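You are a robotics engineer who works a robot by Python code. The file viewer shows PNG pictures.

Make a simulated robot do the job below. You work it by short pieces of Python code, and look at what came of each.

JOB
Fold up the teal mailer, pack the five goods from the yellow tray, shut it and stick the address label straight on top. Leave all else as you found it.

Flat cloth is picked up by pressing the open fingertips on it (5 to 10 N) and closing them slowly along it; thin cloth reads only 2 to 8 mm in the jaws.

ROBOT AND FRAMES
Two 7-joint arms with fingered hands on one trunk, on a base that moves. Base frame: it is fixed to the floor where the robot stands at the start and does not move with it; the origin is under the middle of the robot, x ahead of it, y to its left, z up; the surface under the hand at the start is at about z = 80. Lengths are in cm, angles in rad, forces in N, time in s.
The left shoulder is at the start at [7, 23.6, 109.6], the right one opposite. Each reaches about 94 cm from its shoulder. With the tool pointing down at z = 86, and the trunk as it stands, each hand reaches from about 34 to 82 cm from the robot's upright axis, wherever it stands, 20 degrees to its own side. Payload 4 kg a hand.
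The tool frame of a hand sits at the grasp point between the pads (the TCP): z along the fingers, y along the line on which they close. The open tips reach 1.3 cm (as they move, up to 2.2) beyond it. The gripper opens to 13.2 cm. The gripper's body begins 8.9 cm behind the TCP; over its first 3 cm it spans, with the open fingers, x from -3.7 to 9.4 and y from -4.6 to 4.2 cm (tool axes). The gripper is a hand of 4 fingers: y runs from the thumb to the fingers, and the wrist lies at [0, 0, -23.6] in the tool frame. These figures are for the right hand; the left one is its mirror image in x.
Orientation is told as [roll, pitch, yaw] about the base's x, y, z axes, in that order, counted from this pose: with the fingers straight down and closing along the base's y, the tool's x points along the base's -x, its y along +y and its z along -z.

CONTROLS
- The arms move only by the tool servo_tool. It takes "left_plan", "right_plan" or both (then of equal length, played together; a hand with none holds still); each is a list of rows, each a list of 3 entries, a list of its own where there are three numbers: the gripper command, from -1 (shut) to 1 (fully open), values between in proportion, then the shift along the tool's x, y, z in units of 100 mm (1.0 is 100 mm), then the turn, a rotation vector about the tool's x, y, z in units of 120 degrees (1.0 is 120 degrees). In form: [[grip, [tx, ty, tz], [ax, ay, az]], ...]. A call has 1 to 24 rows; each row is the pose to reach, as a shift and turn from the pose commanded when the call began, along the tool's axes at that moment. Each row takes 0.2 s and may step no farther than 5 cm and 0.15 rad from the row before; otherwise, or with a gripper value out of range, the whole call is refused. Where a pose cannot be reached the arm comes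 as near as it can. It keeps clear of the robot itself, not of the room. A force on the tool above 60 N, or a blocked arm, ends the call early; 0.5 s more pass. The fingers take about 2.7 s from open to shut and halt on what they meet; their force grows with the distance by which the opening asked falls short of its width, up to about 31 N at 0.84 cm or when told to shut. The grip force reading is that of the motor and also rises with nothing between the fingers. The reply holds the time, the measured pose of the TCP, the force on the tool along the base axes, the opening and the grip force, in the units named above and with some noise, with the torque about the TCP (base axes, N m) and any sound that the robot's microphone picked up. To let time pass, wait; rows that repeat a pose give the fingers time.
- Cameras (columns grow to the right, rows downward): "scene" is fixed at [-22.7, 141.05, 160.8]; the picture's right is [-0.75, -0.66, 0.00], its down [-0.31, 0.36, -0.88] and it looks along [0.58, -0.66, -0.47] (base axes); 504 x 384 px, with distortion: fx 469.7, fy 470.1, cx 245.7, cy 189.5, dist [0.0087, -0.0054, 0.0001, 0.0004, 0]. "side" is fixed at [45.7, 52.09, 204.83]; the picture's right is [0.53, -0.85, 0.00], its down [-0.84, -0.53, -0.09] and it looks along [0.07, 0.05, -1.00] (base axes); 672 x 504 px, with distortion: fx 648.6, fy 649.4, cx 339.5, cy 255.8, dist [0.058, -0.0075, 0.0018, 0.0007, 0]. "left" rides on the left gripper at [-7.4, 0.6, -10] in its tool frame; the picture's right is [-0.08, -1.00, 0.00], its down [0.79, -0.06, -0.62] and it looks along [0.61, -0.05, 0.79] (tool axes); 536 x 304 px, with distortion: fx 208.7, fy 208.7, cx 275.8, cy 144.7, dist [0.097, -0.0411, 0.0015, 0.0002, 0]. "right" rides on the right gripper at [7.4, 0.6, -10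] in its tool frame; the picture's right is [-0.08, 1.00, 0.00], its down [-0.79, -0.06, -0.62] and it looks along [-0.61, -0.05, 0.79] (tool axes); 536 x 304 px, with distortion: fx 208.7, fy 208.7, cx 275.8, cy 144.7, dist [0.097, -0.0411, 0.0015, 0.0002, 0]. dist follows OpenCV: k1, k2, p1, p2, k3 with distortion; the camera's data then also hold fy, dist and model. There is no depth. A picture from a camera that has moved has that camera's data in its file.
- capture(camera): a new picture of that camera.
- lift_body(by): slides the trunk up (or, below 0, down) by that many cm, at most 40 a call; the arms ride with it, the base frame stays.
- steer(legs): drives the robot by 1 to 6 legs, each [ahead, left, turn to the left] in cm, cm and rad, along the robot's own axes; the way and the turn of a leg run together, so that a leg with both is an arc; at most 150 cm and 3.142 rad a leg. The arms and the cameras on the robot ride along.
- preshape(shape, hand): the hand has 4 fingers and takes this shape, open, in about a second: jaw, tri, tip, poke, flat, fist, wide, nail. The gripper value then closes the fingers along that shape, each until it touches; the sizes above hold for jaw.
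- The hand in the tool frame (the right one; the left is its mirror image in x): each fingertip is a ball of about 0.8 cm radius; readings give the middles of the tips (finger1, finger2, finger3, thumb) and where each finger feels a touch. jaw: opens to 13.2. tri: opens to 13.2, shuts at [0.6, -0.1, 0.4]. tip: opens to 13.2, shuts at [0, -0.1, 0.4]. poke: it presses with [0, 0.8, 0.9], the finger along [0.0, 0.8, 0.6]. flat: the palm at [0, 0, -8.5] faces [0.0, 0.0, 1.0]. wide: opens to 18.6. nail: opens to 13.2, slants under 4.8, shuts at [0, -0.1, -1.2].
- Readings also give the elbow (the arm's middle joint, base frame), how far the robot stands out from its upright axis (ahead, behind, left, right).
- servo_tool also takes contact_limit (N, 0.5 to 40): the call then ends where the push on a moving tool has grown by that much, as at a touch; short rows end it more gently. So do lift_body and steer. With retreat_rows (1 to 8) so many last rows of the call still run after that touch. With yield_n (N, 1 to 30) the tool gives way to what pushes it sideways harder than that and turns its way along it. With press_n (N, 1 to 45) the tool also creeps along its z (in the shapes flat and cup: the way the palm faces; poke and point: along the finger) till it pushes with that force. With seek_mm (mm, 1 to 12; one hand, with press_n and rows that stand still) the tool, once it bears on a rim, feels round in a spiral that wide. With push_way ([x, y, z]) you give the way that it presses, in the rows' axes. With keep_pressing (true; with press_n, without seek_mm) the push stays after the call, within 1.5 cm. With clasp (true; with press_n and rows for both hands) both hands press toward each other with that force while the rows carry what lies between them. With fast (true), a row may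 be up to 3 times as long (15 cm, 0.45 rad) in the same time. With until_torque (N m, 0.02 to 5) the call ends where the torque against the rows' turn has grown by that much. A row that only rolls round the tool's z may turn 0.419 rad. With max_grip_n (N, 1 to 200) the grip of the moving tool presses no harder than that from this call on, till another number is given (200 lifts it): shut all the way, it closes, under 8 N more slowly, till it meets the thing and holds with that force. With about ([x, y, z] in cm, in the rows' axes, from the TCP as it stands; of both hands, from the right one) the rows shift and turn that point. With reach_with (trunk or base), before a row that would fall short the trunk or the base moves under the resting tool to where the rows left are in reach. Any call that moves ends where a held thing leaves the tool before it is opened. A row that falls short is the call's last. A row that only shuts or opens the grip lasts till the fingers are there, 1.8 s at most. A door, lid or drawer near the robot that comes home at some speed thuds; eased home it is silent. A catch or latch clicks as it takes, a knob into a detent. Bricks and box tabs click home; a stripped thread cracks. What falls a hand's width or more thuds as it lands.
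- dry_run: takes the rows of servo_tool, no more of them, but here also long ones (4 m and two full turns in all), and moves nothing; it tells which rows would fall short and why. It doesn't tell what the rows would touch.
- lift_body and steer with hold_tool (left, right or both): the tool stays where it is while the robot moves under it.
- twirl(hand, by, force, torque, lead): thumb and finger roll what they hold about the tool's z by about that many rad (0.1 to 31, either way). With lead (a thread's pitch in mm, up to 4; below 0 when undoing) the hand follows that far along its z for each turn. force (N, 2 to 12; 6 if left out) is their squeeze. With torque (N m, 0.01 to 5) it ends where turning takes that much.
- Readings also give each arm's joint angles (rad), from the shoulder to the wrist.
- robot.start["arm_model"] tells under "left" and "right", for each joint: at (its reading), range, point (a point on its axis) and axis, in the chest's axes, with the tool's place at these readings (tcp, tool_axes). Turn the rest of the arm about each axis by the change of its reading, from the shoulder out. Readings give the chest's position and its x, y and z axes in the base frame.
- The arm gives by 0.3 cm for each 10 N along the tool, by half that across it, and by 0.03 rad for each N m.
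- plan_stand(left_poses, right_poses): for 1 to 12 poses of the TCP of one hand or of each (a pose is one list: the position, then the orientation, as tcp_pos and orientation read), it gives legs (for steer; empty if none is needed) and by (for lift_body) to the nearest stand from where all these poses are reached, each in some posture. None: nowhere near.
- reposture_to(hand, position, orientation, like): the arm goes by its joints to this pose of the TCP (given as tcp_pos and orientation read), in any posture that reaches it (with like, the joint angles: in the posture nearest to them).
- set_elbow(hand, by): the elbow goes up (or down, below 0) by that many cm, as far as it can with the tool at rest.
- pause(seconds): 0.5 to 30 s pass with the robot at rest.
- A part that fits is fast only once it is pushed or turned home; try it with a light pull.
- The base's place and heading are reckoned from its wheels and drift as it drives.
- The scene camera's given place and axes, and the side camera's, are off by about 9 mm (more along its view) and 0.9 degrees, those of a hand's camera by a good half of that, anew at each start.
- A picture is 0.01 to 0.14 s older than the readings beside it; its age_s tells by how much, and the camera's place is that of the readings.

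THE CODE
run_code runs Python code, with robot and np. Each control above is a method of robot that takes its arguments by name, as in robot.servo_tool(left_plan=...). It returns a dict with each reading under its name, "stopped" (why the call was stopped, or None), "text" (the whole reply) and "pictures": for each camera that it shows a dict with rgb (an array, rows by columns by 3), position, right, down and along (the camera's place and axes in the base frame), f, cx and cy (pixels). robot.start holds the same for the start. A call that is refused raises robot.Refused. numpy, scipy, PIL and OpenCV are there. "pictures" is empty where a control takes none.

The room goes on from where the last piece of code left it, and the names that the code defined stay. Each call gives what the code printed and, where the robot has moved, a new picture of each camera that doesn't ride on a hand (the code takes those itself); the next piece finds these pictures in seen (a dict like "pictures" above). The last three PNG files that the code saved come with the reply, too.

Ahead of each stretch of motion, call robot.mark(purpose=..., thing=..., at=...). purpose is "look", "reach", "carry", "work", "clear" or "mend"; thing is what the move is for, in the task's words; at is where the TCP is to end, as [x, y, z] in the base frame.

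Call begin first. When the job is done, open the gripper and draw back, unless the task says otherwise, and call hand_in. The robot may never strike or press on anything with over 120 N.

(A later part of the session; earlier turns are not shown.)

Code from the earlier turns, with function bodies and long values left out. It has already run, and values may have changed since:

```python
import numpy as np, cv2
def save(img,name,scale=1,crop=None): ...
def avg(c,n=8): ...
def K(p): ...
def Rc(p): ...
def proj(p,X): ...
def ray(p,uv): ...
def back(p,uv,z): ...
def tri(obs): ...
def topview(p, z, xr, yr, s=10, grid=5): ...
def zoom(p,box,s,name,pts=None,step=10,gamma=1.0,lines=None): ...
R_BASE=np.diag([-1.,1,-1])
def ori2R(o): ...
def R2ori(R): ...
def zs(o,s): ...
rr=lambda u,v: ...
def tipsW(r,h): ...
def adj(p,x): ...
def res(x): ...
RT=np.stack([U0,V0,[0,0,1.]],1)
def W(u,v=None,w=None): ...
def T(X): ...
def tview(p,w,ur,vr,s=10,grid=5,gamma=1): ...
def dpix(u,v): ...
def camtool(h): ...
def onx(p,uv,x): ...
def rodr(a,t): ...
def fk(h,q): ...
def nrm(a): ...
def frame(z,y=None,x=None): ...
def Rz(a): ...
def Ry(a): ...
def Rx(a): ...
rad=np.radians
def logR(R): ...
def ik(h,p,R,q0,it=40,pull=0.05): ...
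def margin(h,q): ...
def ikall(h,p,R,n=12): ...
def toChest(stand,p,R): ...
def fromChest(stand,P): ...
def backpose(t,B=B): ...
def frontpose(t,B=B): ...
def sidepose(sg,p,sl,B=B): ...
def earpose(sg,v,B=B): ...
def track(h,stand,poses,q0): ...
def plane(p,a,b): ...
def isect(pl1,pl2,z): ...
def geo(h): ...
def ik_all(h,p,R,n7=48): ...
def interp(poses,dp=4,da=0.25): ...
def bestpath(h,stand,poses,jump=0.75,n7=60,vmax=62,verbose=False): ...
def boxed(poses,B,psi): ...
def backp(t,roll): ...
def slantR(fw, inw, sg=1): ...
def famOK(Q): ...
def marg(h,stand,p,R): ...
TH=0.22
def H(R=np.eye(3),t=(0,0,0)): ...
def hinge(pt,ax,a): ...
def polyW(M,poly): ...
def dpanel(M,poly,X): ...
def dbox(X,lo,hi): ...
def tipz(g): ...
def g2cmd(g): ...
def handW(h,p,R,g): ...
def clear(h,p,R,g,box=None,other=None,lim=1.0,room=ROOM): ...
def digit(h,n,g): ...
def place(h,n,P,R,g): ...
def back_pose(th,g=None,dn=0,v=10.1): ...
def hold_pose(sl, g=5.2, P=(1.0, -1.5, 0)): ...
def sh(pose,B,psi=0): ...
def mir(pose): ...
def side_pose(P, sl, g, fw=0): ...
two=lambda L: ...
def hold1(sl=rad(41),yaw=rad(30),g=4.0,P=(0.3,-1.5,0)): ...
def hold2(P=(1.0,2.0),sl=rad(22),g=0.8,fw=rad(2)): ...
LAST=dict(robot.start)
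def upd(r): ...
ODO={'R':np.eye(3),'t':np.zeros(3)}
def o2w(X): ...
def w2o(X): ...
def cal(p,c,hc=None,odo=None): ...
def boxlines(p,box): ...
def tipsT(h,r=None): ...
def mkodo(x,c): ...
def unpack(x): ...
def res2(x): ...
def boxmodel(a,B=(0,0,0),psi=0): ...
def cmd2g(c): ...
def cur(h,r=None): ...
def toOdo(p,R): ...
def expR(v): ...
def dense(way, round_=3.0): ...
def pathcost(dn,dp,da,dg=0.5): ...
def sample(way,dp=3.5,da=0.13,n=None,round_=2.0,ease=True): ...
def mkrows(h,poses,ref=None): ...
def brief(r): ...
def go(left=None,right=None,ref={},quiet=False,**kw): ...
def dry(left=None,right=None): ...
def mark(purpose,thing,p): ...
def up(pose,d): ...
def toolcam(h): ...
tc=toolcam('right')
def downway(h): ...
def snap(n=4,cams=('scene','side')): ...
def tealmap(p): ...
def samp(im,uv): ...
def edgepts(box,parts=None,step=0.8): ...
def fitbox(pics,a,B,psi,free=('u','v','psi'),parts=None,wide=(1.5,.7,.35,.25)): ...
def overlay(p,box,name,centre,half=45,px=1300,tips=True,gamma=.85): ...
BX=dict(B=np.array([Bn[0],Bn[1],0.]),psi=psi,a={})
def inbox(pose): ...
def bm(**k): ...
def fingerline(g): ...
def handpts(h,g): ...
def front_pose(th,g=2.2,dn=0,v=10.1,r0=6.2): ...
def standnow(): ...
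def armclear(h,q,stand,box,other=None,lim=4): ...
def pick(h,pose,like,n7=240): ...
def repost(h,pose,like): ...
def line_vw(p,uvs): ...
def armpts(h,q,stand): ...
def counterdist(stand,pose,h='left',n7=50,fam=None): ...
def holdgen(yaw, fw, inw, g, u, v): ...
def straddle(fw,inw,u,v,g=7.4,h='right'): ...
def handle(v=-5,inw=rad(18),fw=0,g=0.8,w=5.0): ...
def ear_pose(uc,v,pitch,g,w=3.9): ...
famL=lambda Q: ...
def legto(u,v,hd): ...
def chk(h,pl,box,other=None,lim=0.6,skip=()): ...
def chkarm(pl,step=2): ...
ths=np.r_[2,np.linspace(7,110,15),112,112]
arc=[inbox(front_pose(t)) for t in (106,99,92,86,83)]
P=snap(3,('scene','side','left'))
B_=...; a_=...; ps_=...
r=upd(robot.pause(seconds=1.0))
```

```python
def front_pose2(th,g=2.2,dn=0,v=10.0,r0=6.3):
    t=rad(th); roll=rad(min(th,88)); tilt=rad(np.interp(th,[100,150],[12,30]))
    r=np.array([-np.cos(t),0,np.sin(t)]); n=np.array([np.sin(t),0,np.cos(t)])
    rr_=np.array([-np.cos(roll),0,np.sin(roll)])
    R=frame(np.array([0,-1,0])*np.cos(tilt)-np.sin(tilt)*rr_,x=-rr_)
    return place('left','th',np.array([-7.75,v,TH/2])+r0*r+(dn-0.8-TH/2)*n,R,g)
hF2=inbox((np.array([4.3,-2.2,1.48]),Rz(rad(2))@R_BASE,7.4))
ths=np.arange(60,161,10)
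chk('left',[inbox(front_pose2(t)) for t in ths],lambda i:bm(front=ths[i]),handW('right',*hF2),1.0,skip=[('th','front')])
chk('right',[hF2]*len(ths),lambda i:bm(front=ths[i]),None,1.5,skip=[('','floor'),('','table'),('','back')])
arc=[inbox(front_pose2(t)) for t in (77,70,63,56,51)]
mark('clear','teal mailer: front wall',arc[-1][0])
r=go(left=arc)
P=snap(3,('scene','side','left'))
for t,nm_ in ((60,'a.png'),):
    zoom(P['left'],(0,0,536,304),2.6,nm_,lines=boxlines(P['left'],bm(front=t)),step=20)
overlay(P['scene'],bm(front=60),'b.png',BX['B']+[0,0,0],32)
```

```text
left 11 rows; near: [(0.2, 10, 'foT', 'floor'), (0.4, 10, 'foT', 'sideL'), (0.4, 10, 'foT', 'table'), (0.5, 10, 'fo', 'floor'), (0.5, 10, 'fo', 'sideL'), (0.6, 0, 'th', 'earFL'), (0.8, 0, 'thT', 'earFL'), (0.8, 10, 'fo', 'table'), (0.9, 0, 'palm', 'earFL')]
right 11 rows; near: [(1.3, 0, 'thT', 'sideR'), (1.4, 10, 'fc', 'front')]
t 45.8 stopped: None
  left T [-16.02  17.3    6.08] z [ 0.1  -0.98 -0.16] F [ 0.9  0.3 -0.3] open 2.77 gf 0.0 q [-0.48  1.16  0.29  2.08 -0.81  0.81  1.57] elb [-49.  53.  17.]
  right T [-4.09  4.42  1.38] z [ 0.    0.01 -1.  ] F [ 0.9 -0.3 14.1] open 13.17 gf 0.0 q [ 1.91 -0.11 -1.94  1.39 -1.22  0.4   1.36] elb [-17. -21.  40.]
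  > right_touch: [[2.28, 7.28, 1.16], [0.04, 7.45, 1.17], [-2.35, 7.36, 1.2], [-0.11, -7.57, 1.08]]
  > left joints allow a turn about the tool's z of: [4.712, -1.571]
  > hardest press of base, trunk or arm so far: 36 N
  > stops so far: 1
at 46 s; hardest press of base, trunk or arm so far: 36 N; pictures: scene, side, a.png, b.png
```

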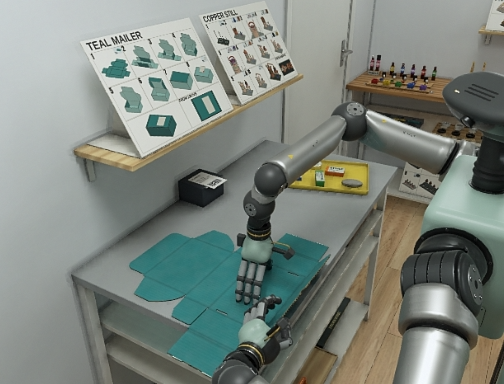

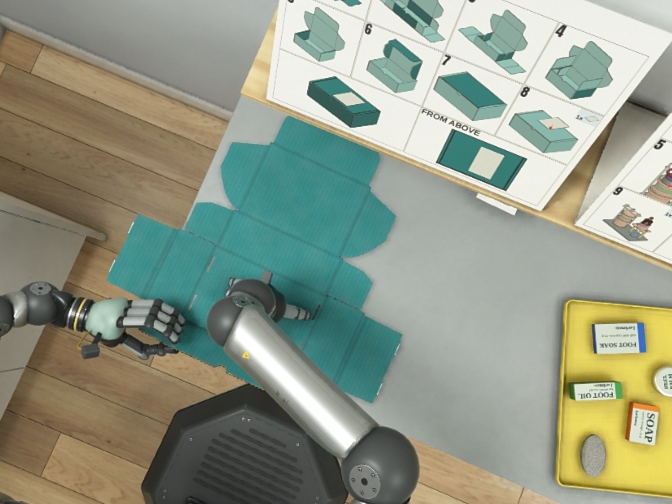

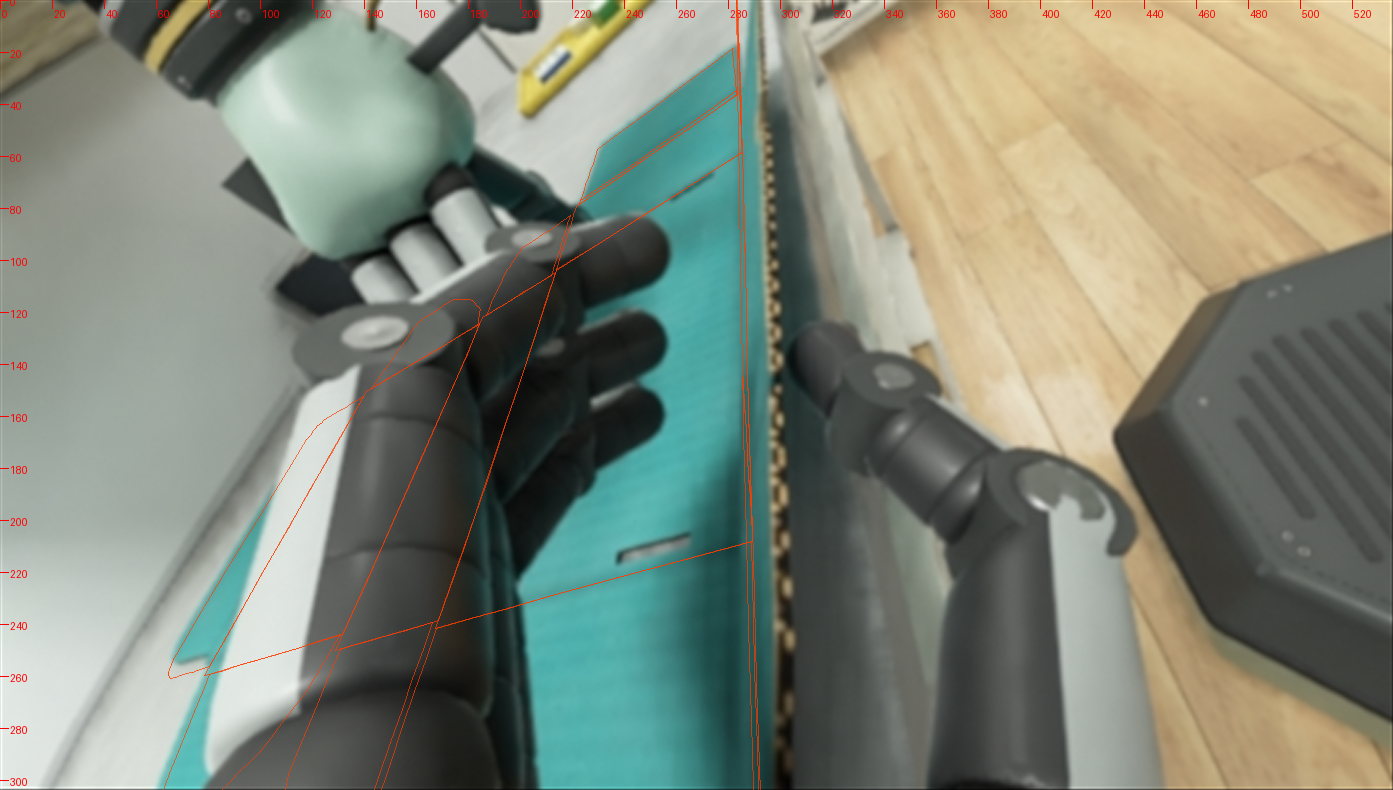

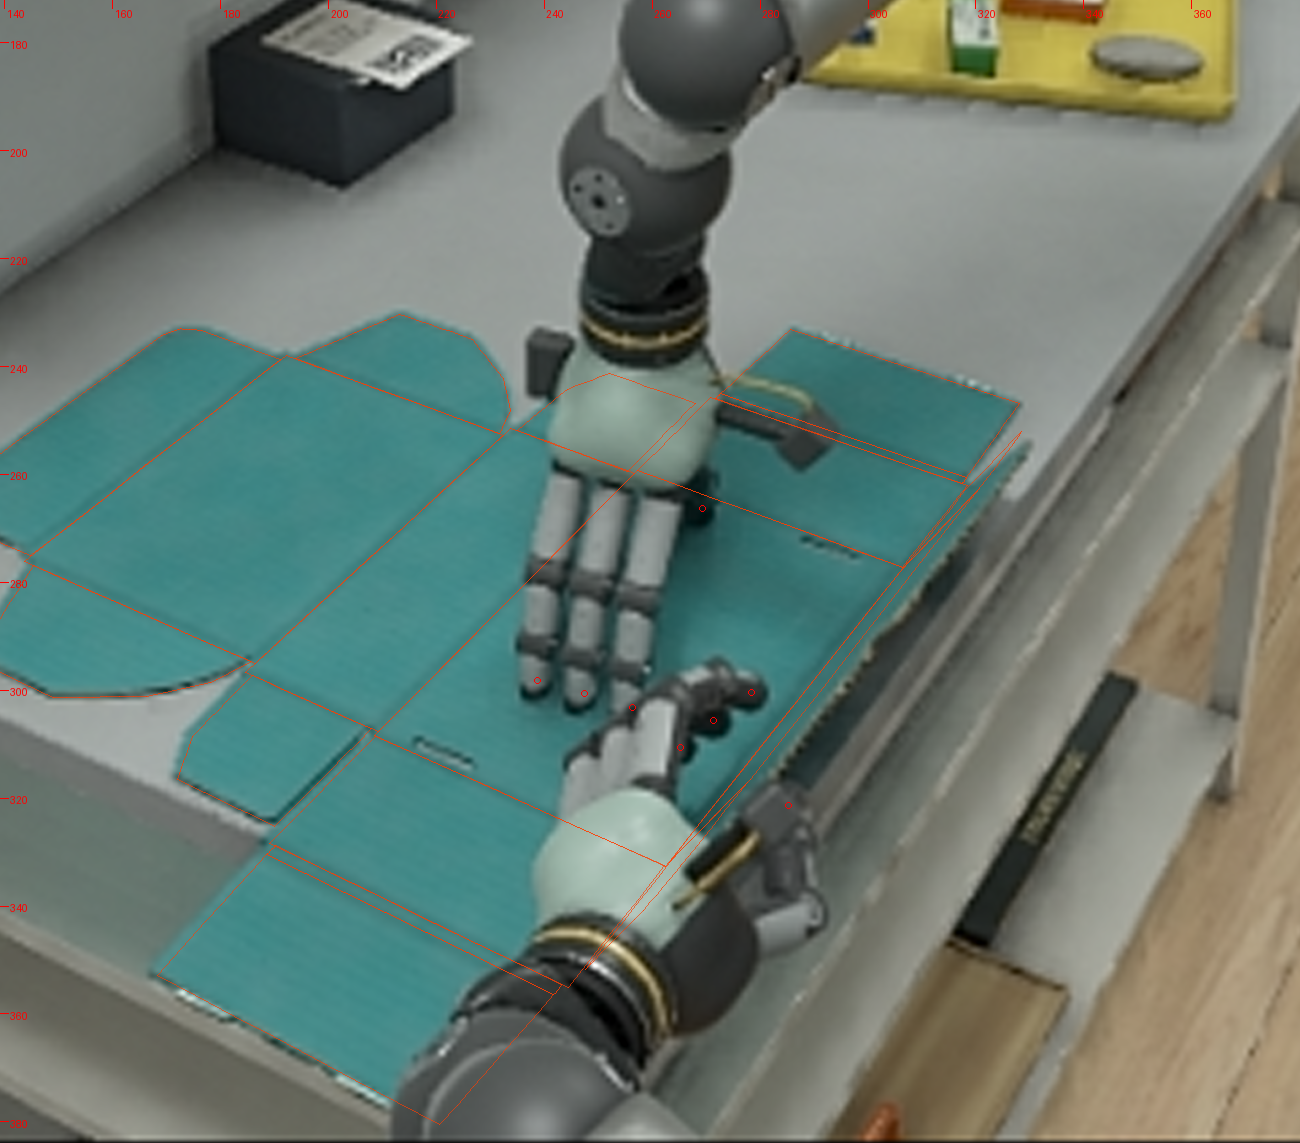

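```python
BX['B']=np.array([-5.5,6.72,0]); BX['psi']=rad(-2.0)
hF2=inbox((np.array([4.3,-2.2,1.48]),Rz(rad(2))@R_BASE,7.4))
c=cur('right'); mark('work','teal mailer: hold the floor',hF2[0])
r=go(right=[up(c,0.7),(c[0]*.5+hF2[0]*.5+[0,0,.9],hF2[1],7.4),up(hF2,0.6),up(hF2,0.1)],quiet=True)
c=cur('right'); r=go(right=[c]*2,press_n=16,push_way=downway('right'),keep_pressing=True,quiet=True)
print(cur('right')[0],LAST['right_force'])
ths=np.r_[np.linspace(58,148,13),148,148,148]
arc=[inbox(front_pose2(t)) for t in ths]
chkarm(arc,3)
mark('work','teal mailer: fold the front wall',arc[-1][0])
r=go(left=arc,contact_limit=9); print(r['text'])
P=snap(3,('scene','side','left'))
zoom(P['left'],(0,0,536,304),2.6,'a.png',lines=boxlines(P['left'],bm(front=148)),step=20)
overlay(P['scene'],bm(front=148),'b.png',BX['B']+[0,0,0],32)
```

```text
[-1.309  4.584  1.47 ] [-1.3, -1.2, 14.5]
counter clearance (any elbow) [5.5, 5.9, 6.7, 7.7, 8.8, 8.8]
t 53.2 stopped: stopped in row 14 (left hand): the force on the tool changed by as much as was asked; the commanded pose now lies on the row's line, as far along as the tool got
  left T [-6.03 16.99  5.05] z [-0.03 -0.88 -0.47] F [-5.4  0.7  3.3] open 2.82 gf 0.0 q [ 0.65  1.13 -0.55  1.75 -1.24  0.65  2.12] elb [-34.  51.  18.]
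  right T [-1.22  4.54  1.36] z [ 0.  0. -1.] F [ 0.3 -0.6 15.7] open 13.07 gf 0.1 q [ 1.88 -0.15 -1.96  1.24 -1.24  0.43  1.37] elb [-17. -20.  39.]
  > left_touch: [-, -, -, [0.57, -1.93, 0.6]]
  > right_touch: [[2.34, 7.39, 1.03], [0.07, 7.41, 1.17], [-2.29, 7.44, 1.25], [-0.02, -7.53, 1.11]]
  > left joints allow a turn about the tool's z of: [5.236, -0.873]
  > hardest press of base, trunk or arm so far: 36 N
  > stops so far: 1
  > stopped in row 14 (left hand): the force on the tool changed by as much as was asked; the commanded pose now lies on the row's line, as far along as the tool got
clock: 53.2
left_tcp_pos: [35.93, 75.75, 85.05]
left_orientation: [0.052, -1.084, -1.484]
left_force: [-5.4, -0.2, 3.3]
left_torque: [-0.03, 0.1, -0.03]
left_grip_width: 2.82
left_gripper_force: 0.0
left_shape: jaw
left_fingertips: [[-2.38, 2.24, 0.5], [0.01, 2.26, 0.44], [2.29, 2.18, 0.47], [-0.08, -2.36, 0.3]]
left_touch: [-, -, -, [0.57, -1.93, 0.6]]
left_joint angles: [0.646, 1.131, -0.553, 1.752, -1.241, 0.646, 2.121]
left_elbow: [2.24, 104.17, 98.45]
right_tcp_pos: [42.84, 64.33, 81.36]
right_orientation: [0.005, -0.001, 0.171]
right_force: [0.4, -0.5, 15.7]
right_still pressing with: 16
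right_torque: [0.28, -0.04, -0.06]
right_grip_width: 13.07
right_gripper_force: 0.1
right_shape: jaw
right_fingertips: [[2.37, 7.44, 0.56], [0.0, 7.41, 0.49], [-2.29, 7.27, 0.65], [-0.03, -7.62, 0.28]]
right_touch: [[2.34, 7.39, 1.03], [0.07, 7.41, 1.17], [-2.29, 7.44, 1.25], [-0.02, -7.53, 1.11]]
right_joint angles: [1.881, -0.152, -1.96, 1.241, -1.244, 0.428, 1.367]
right_elbow: [32.04, 37.44, 119.17]
left joints allow a turn about the tool's z of: [5.236, -0.873]
trunk travel left (down, up): [-57.6, 36.4]
robot x, y, heading: [-9.45, 47.56, 0.133]
stands out: [58.5, 28.8, 62.4, 29.9]
chest position: [-9.22, 47.92, 109.66]
chest axes: [[0.9911, 0.1328, -0.0012], [-0.1328, 0.9911, -0.0017], [0.0009, 0.0019, 1.0]]
hardest press of base, trunk or arm so far: 36 N
stops so far: 1
stopped in row 14 (left hand): the force on the tool changed by as much as was asked; the commanded pose now lies on the row's line, as far along as the tool got
at 53 s; hardest press of base, trunk or arm so far: 36 N; pictures: scene, side, a.png, b.png
```

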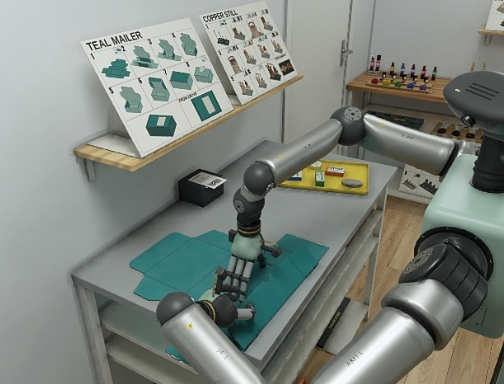

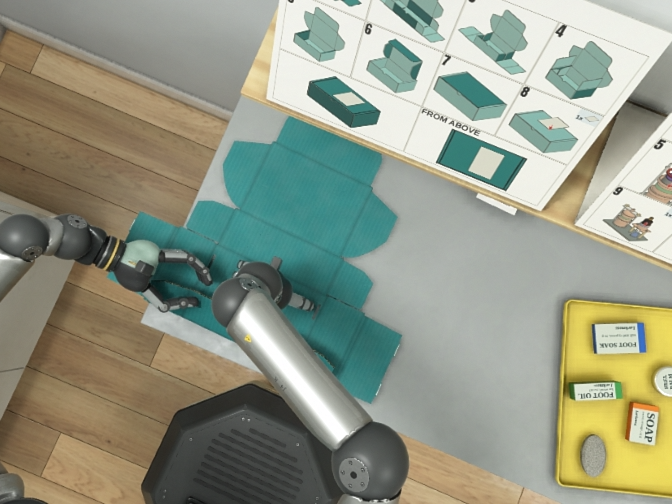

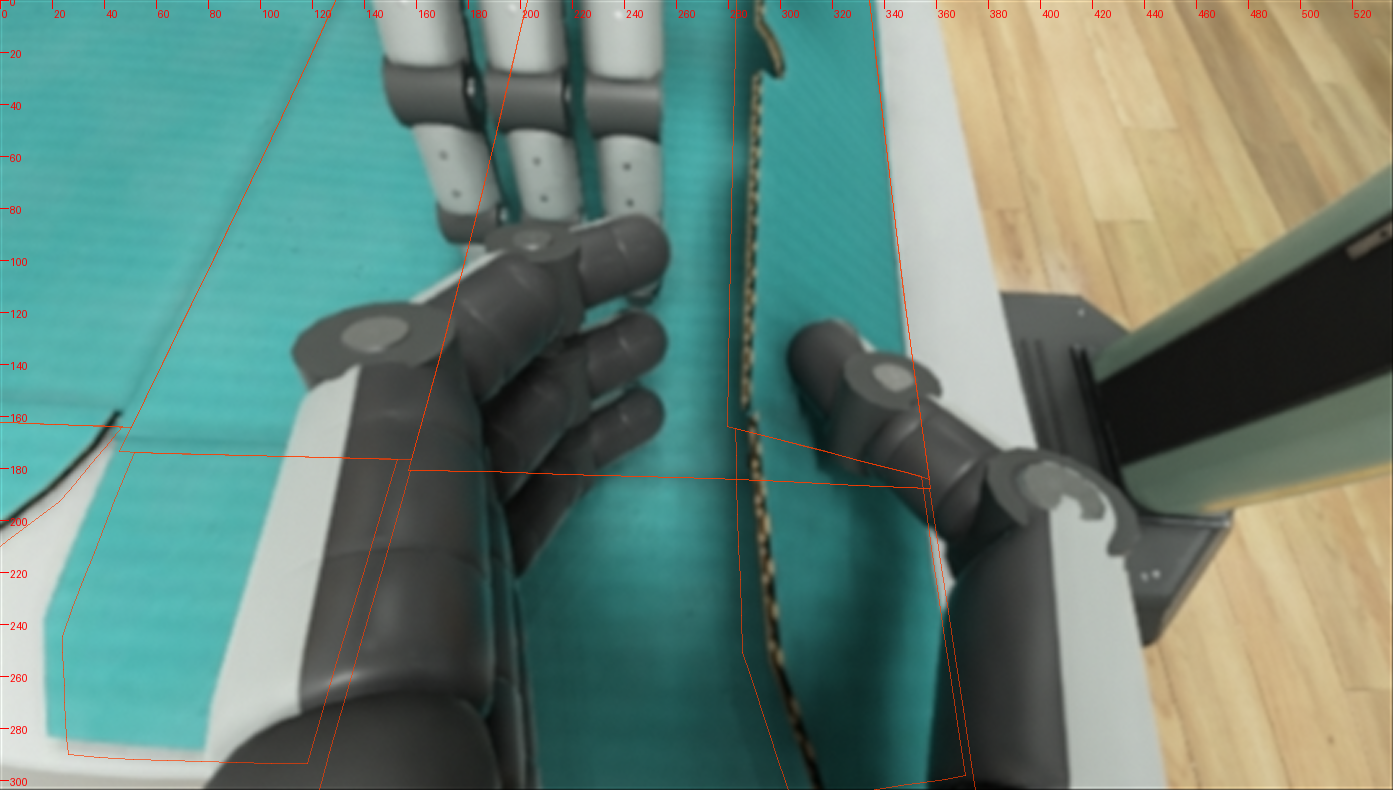

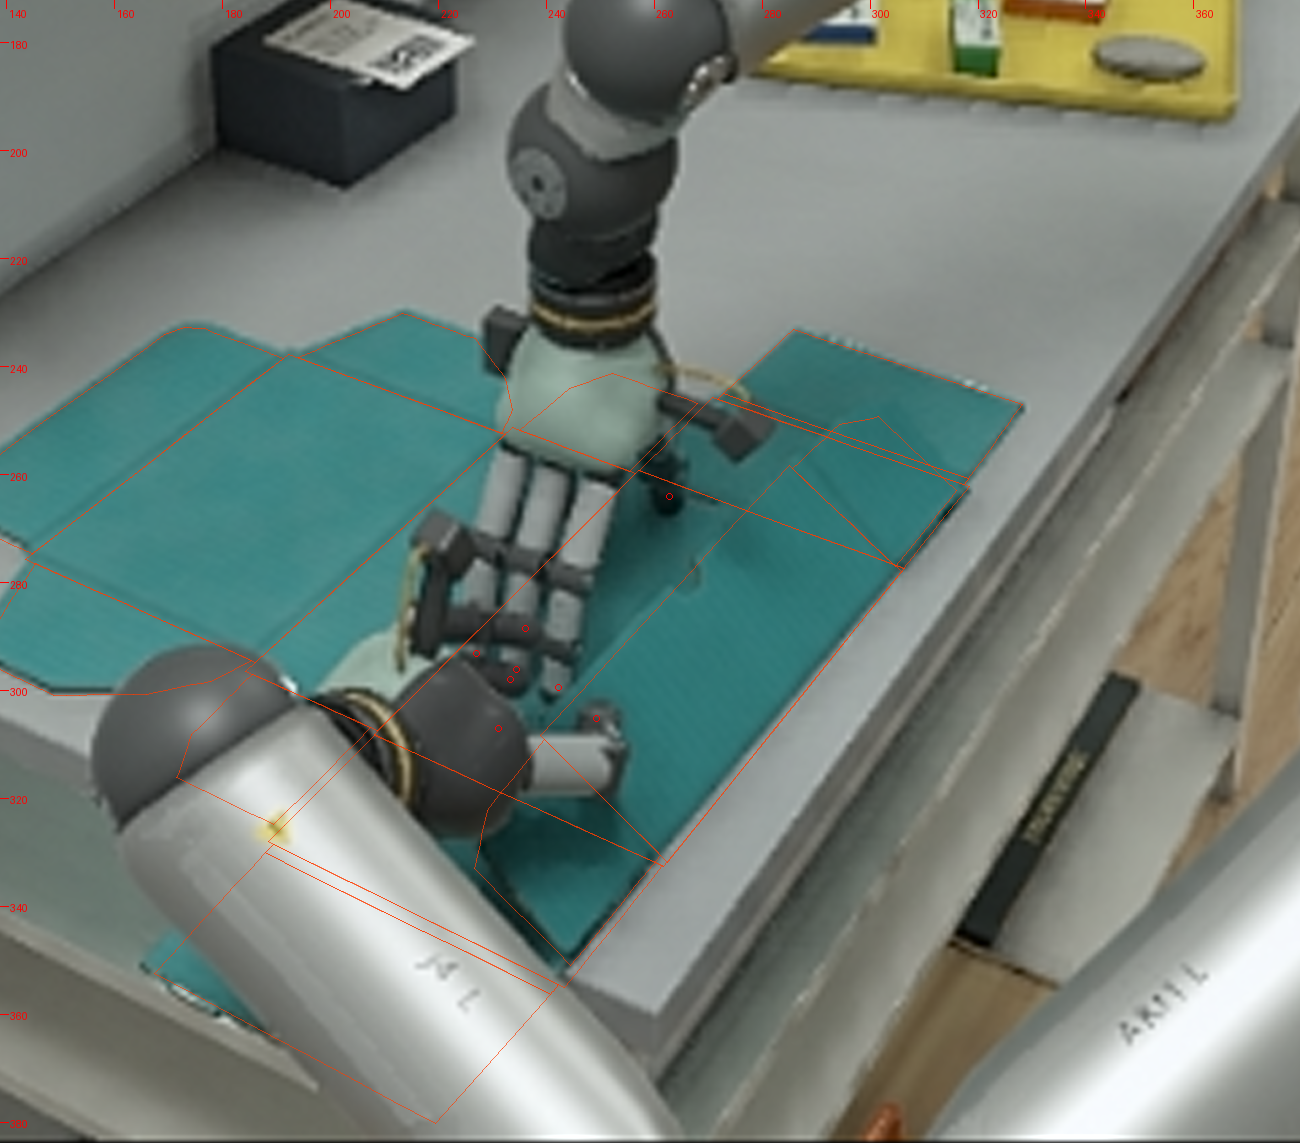

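```python
def fitangle(p,box_fn,key,uvs,edge,a0):
    # angle at which a panel edge (two corner indices) passes through picked pixels
    from scipy.optimize import minimize_scalar
    def cost(a):
        M,poly=box_fn(a)[key]; X=polyW(M,poly); A_,B_=W(X[edge[0]]),W(X[edge[1]]); e=nrm(B_-A_); s=0
        for d in ray(p,uvs): n=nrm(np.cross(d,e)); s+=((A_-p['position'])@n)**2
        return s
    return minimize_scalar(cost,bounds=(a0-25,a0+25),method='bounded').x
a_,B_,ps_=fitbox([P['side'],P['scene']],{'front':139},BX['B']+[0,0,.05],BX['psi'],parts=('lid','tuck','dustL','dustR','earBL','earBR','innerR','innerL'),wide=(.5,.25)); print(B_,np.degrees(ps_))
BX['B']=np.array([B_[0],B_[1],0]); BX['psi']=ps_
print('angle',fitangle(P['left'],lambda a:bm(front=a),'front',[(757/2.6,100/2.6),(748/2.6,380/2.6)],(2,3),139))
arc=[inbox(front_pose2(t)) for t in np.linspace(132,64,9)]
mark('clear','teal mailer: front wall',arc[-1][0])
r=go(left=arc)
P=snap(3,('scene','side','left'))
zoom(P['left'],(0,0,536,304),2.6,'a.png',lines=boxlines(P['left'],bm(front=80)),step=20)
overlay(P['scene'],bm(front=80),'b.png',BX['B']+[0,0,0],32)
```

```text
[-5.248  6.793  0.05 ] -2.833160538114437
angle 137.69299122558976
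t 55.4 stopped: None
  left T [-13.73  17.67   6.41] z [ 0.05 -0.98 -0.19] F [0.9 0.5 0.4] open 2.83 gf 0.0 q [-0.28  1.34  0.03  2.01 -0.65  0.89  1.84] elb [-46.  54.  21.]
  right T [-1.21  4.52  1.37] z [-0.    0.01 -1.  ] F [-0.3 -0.9 16.1] open 13.11 gf 0.1 q [ 1.88 -0.15 -1.96  1.24 -1.24  0.43  1.36] elb [-17. -20.  39.]
  > right_touch: [[2.28, 7.43, 1.22], [0.07, 7.37, 1.19], [-2.33, 7.48, 1.24], [0.03, -7.48, 1.06]]
  > left joints allow a turn about the tool's z of: [4.887, -1.222]
  > hardest press of base, trunk or arm so far: 36 N
  > stops so far: 1
at 55 s; hardest press of base, trunk or arm so far: 36 N; pictures: scene, side, a.png, b.png
```

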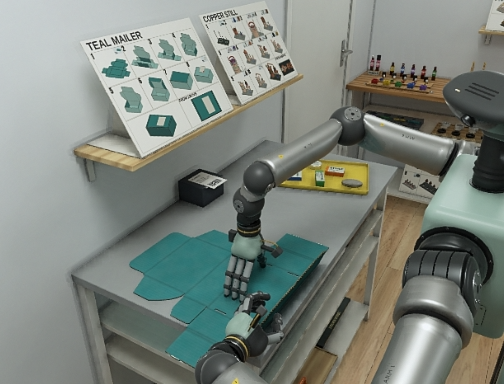

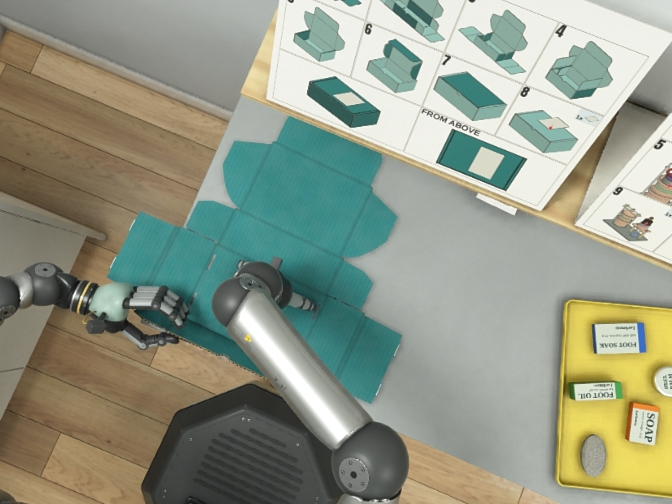

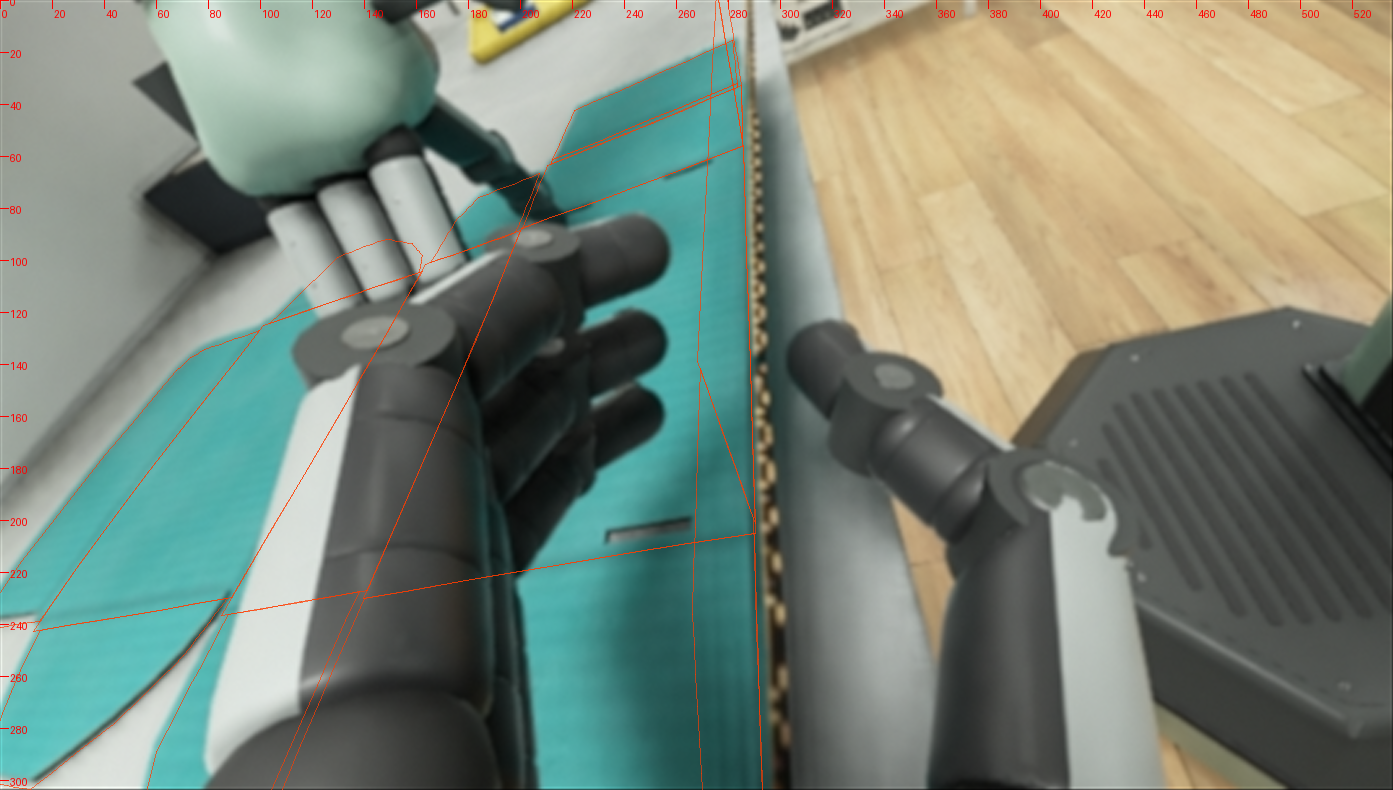

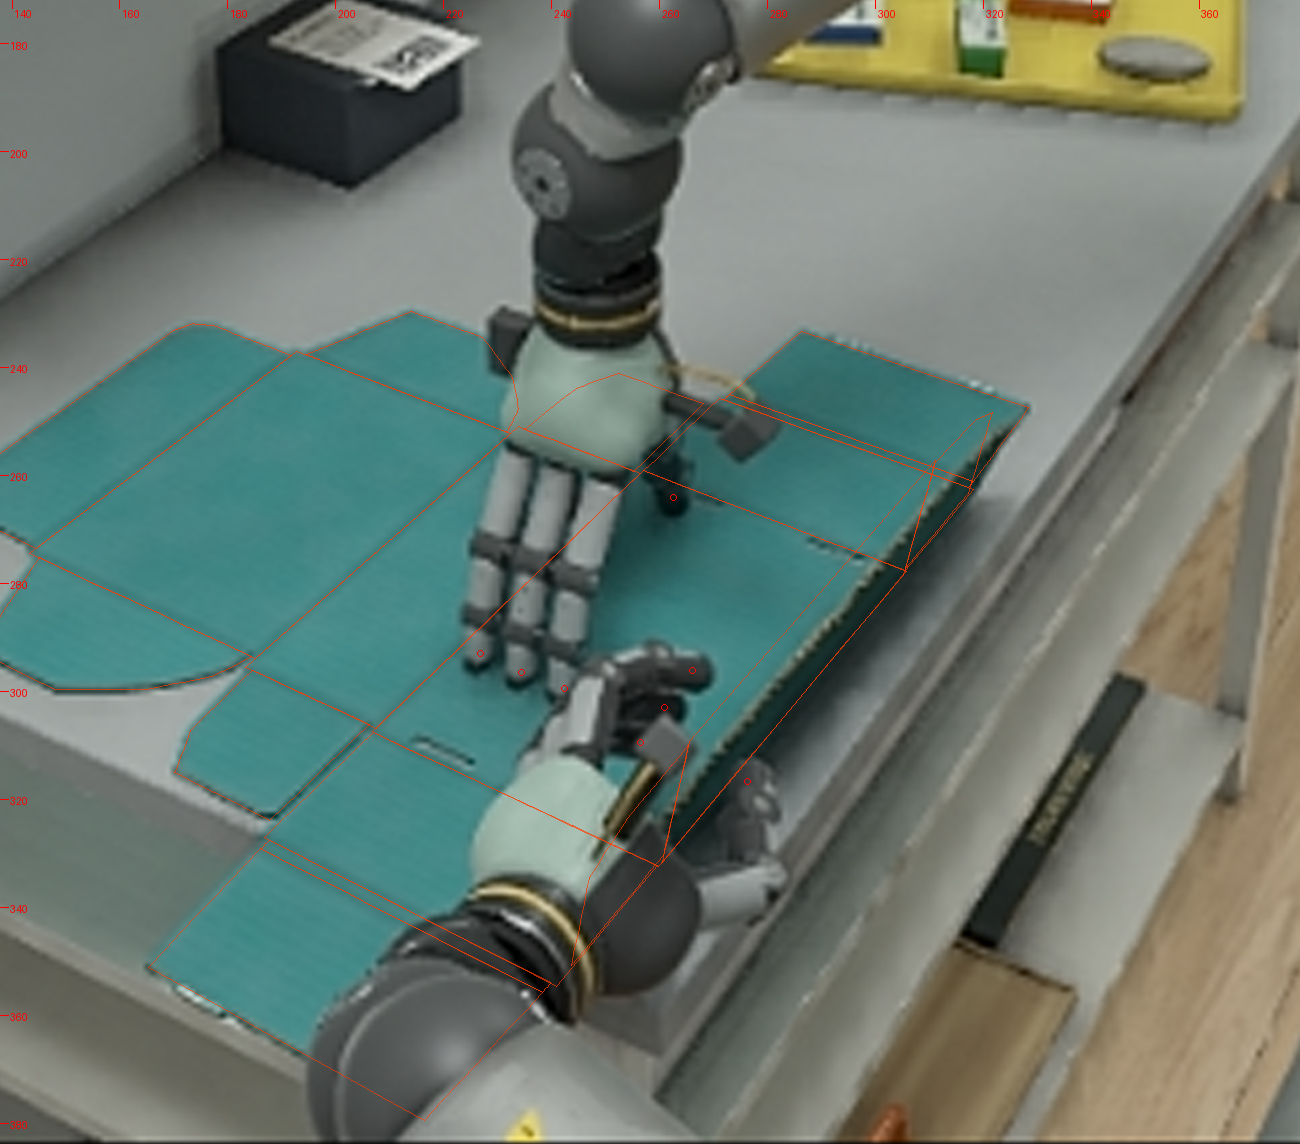

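```python
print(fitangle(P['left'],lambda a:bm(front=a),'front',[(757/2.6,200/2.6),(762/2.6,380/2.6)],(2,3),75))
```

```text
69.96521895309151
at 55 s; hardest press of base, trunk or arm so far: 36 N; pictures: none, as the robot has not moved
```

```python
BX['a']={'front':70}
def wallpinch(th,g,tilt,v,r0,lift=0):
    # left version; the middle of the jaw lies on the front wall
    t=rad(th); r=np.array([-np.cos(t),0,np.sin(t)]); n=np.array([np.sin(t),0,np.cos(t)])
    z=np.array([0,-1,0])*np.cos(tilt)-np.sin(tilt)*r; R=frame(z,y=n)
    return (np.array([-7.75,v,TH/2])+(r0+lift)*r-R@np.array([0,-.1,.45]),R,g)
LP=lambda g:wallpinch(70,g,rad(12),10.0,6.2)
RP=lambda g,lift=0:mir(wallpinch(70,g,rad(45),8.5,5.3,lift))
c=cur('right')
wayR=[c,up(c,[0,-2,7]),inbox(RP(4.5,8)),inbox(RP(2.2,3.5)),inbox(RP(1.6))]
plR=sample(wayR,dp=2.5,da=.14); n=len(plR)
chk('right',plR,bm(),handW('left',*cur('left')),0.7,skip=[('','table')])
Bc=np.array([-12.0,17.0,0])
endL=sh(LP(.8),Bc); endR=sh(RP(.8),Bc)
dL=sample([inbox(LP(.8)),endL],n=9); dR=sample([inbox(RP(.8)),endR],n=9)
chkarm(dL,4)
dry(left=[inbox(LP(1.6))]*n+dL[2::3],right=plR+dR[2::3])
```

```text
right 22 rows; near: [(0.6, 10, 'thT', 'front')]
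counter clearance (any elbow) [5.7, 5.7, 5.5]
Traceback (most recent call last):
  File "code52", line 18, in <module>
    dry(left=[inbox(LP(1.6))]*n+dL[2::3],right=plR+dR[2::3])
    ~~~^^^^^^^^^^^^^^^^^^^^^^^^^^^^^^^^^^^^^^^^^^^^^^^^^^^^^
  File "code24", line 80, in dry
    r=robot.dry_run(**a); print('DRY:',r['text']); return r
Refused: the rows must be a list of 1 to 24 entries
at 55 s; hardest press of base, trunk or arm so far: 36 N; pictures: none, as the robot has not moved
```

```python
def mix(a,b,t,p=None,g=None):
    return (a[0]*(1-t)+b[0]*t if p is None else np.asarray(p,float),a[1]@expR(logR(a[1].T@b[1])*t),a[2]*(1-t)+b[2]*t if g is None else g)
c=cur('right'); e=inbox(RP(2.4,4.0))
wayR=[c,mix(c,e,.12,c[0]+[0,-.3,3.5]),mix(c,e,.5,c[0]+[-4,-3.5,11.5],g=4.0),mix(c,e,.85,e[0]+[1.5,0,2],g=2.6),e,inbox(RP(1.6))]
plR=sample(wayR,dp=2.8,da=.14); n=len(plR)
chk('right',plR,bm(),handW('left',*cur('left')),1.2,skip=[('','table')])
plL=sample([cur('left'),inbox(LP(1.6))],n=4); plL=[cur('left')]*(n-4)+plL
dry(left=plL+dL[2::3],right=plR+dR[2::3])
```

```text
right 16 rows; near: [(0.8, 15, 'fcT', 'front'), (0.8, 15, 'fmT', 'front'), (0.8, 15, 'foT', 'front'), (0.8, 15, 'thT', 'front'), (0.9, 0, 'thT', 'floor'), (1.1, 15, 'fc', 'front'), (1.1, 15, 'fm', 'front'), (1.1, 15, 'fo', 'front'), (1.1, 15, 'th', 'front')]
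DRY: every row is in reach
left fingertips at the last pose, as now bent (base frame): [[20.0, 82.5, 88.8], [20.6, 83.1, 86.7], [21.3, 83.7, 84.6], [16.3, 82.6, 85.2]]
right fingertips at the last pose, as now bent (base frame): [[28.1, 67.3, 88.5], [28.9, 65.9, 86.9], [29.7, 64.3, 85.4], [15.1, 63.1, 82.0]]
at 55 s; hardest press of base, trunk or arm so far: 36 N; pictures: scene, side
```

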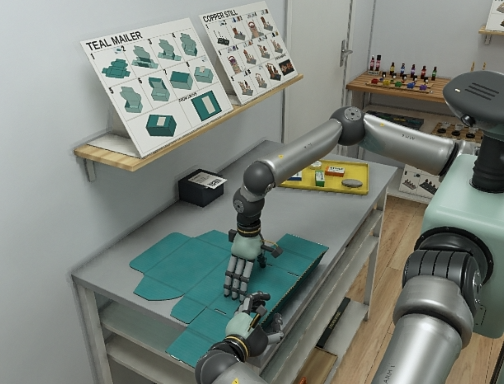

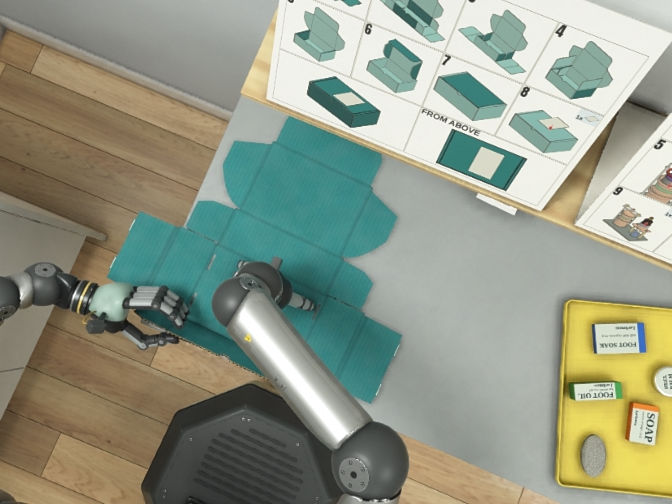

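```python
def cmdref(h):
    p,R,g=cur(h); F=ODO['R']@np.array(LAST[h+'_force'])@RT if False else (ODO['R']@np.array(LAST[h+'_force']))@RT
    if np.linalg.norm(F)<2.5: return (p,R,g)
    z=R[:,2]; return (p-0.015*F-0.015*z*(F@z),R,g)
mark('reach','teal mailer: front wall',plR[-1][0])
r=go(left=plL,right=plR,ref={'right':cmdref('right')})
print(cur('right')[0]-plR[-1][0],cur('left')[0]-plL[-1][0])
P=snap(2,('left','right'))
zoom(P['right'],(0,0,536,304),2.4,'a.png',lines=boxlines(P['right'],bm()),step=20)
zoom(P['left'],(0,0,536,304),2.4,'b.png',lines=boxlines(P['left'],bm()),step=20)
```

```text
t 59.8 stopped: None
  left T [-14.62  17.66   6.07] z [ 0.02 -0.98 -0.19] F [ 0.3 -0.2  0.7] open 1.56 gf 0.0 q [-0.31  1.35  0.04  2.01 -0.66  0.9   1.93] elb [-45.  54.  21.]
  right T [-15.41  -1.61   5.35] z [ 0.27  0.69 -0.67] F [ 0.3 -0.2  0.3] open 1.52 gf 0.1 q [ 1.43  0.86 -1.54  2.44 -0.76 -0.33  2.81] elb [-26. -52.  26.]
  > left joints allow a turn about the tool's z of: [5.061, -1.222]
  > right joints allow a turn about the tool's z of: [0.175, -5.76]
  > hardest press of base, trunk or arm so far: 36 N
  > stops so far: 1
[-0.156 -0.071 -0.074] [-0.093 -0.048  0.012]
at 60 s; hardest press of base, trunk or arm so far: 36 N; pictures: scene, side, a.png, b.png
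```

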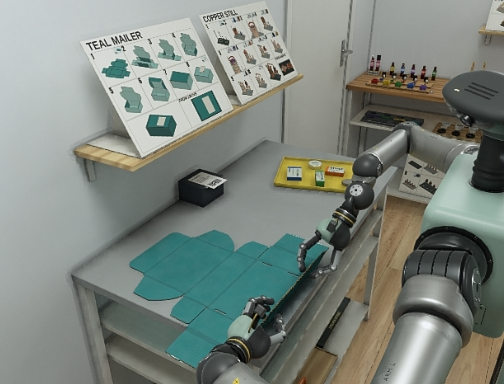

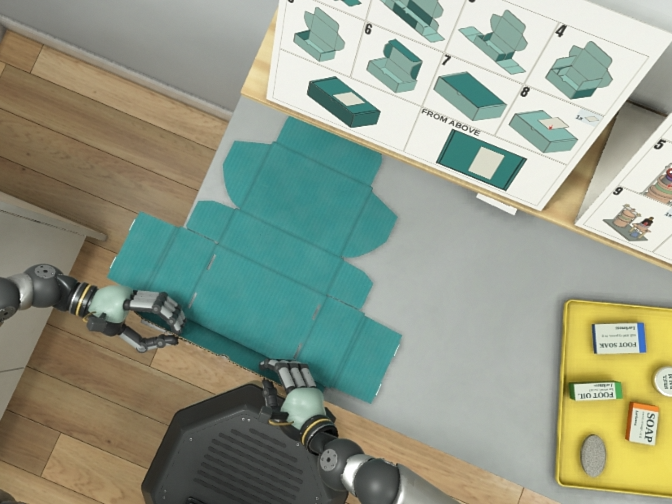

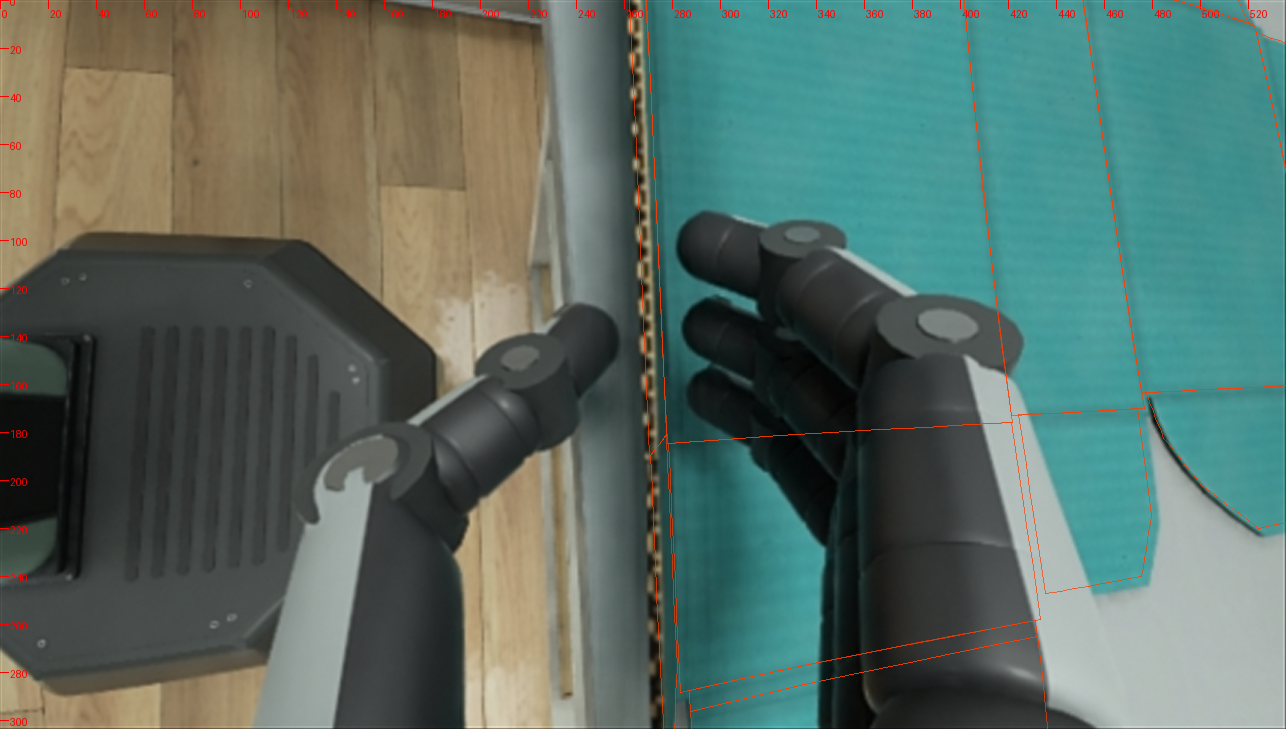

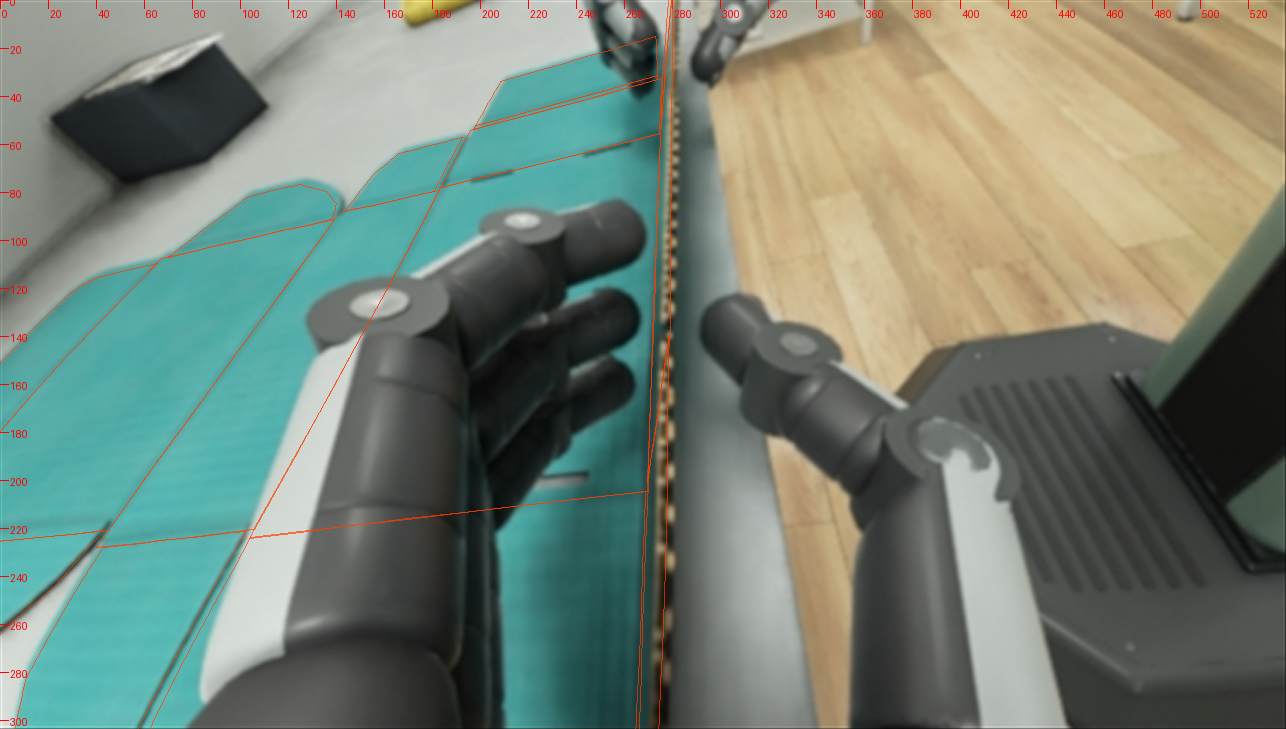

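```python
for n_,uv,xx in [('f dip',(800/2.4,233/2.4),3.25),('f pip',(947/2.4,324/2.4),3.35),('t dip',(519/2.4,357/2.4),.95),('t pip',(358/2.4,464/2.4),1.1)]: print(n_,onx(tc,uv,xx))
cl,cr=cur('left'),cur('right')
mark('carry','teal mailer',endL[0])
r=go(left=[(cl[0],cl[1],.8)],right=[(cr[0],cr[1],.8)],max_grip_n=10)
def moved(pose,B_,ps_):
    M=Rz(ps_-BX['psi']); return (B_+M@(pose[0]-BX['B']),M@pose[1],pose[2])
cl,cr=cur('left'),cur('right')
dL=sample([cl,up(moved(cl,Bc,0),.1)],n=9); dR=sample([cr,up(moved(cr,Bc,0),.1)],n=9)
r=go(left=dL,right=dR)
P=snap(3); a_,B_,ps_=fitbox([P['side'],P['scene']],BX['a'],Bc+[0,0,.05],0,parts=('lid','tuck','dustL','dustR','earBL','earBR','innerR','innerL'),wide=(.7,.3)); print(B_,np.degrees(ps_))
overlay(P['side'],boxmodel(BX['a'],B_,ps_),'a.png',B_+[5,0,0],36)
```

```text
f dip [ 3.25   3.129 -1.077]
f pip [ 3.35   4.352 -4.313]
t dip [ 0.95  -2.801 -1.38 ]
t pip [ 1.1   -4.845 -4.223]
t 62.1 stopped: None
  left T [-14.63  17.63   6.09] z [ 0.03 -0.98 -0.19] F [-0.2 -2.1  0.7] open 0.0 gf 10.0 q [-0.31  1.35  0.04  2.01 -0.66  0.9   1.93] elb [-45.  54.  21.]
  right T [-15.38  -1.61   5.34] z [ 0.27  0.69 -0.67] F [0.7 2.6 2.3] open 0.01 gf 10.0 q [ 1.43  0.86 -1.54  2.44 -0.76 -0.33  2.8 ] elb [-26. -52.  26.]
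  > left_mean force: [0.0, -0.53, 0.13]
  > left_touch: [[-1.56, 0.2, 0.45], [-0.05, 0.16, 0.52], [2.34, 0.23, 0.53], [-0.04, -0.08, 0.33]]
  > right_mean force: [0.15, 0.72, 0.56]
  > right_touch: [[2.28, 0.2, 0.54], [-0.01, 0.09, 0.59], [-2.3, 0.15, 0.61], [-0.07, -0.17, 0.3]]
  > left joints allow a turn about the tool's z of: [5.061, -1.222]
  > right joints allow a turn about the tool's z of: [0.175, -5.76]
  > hardest press of base, trunk or arm so far: 36 N
  > stops so far: 1
t 64.5 stopped: None
  left T [-21.94  27.47   6.15] z [ 0.07 -0.98 -0.19] F [ 0.2 -1.3 -1.7] open 0.01 gf 10.4 q [-0.86  1.14  0.76  1.96 -1.2   1.03  1.55] elb [-54.  53.  20.]
  right T [-21.54   8.01   5.4 ] z [ 0.24  0.7  -0.67] F [-0.3  0.2  2.9] open 0.01 gf 9.7 q [ 0.89  0.32 -1.    2.43 -1.46 -0.65  3.02] elb [-23. -36.  10.]
  > left_touch: [[-1.57, 0.35, 0.49], [0.03, 0.17, 0.54], [2.33, 0.21, 0.54], [-0.02, -0.09, 0.25]]
  > right_touch: [[2.26, 0.23, 0.55], [0.03, 0.11, 0.54], [-2.32, 0.06, 0.5], [0.01, -0.19, 0.48]]
  > left joints allow a turn about the tool's z of: [4.538, -1.396]
  > right joints allow a turn about the tool's z of: [0.0, -5.934]
  > hardest press of base, trunk or arm so far: 36 N
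  > stops so far: 1
[-12.423  17.055   0.05 ] 0.34646828035873567
at 65 s; hardest press of base, trunk or arm so far: 36 N; pictures: scene, side, a.png
```

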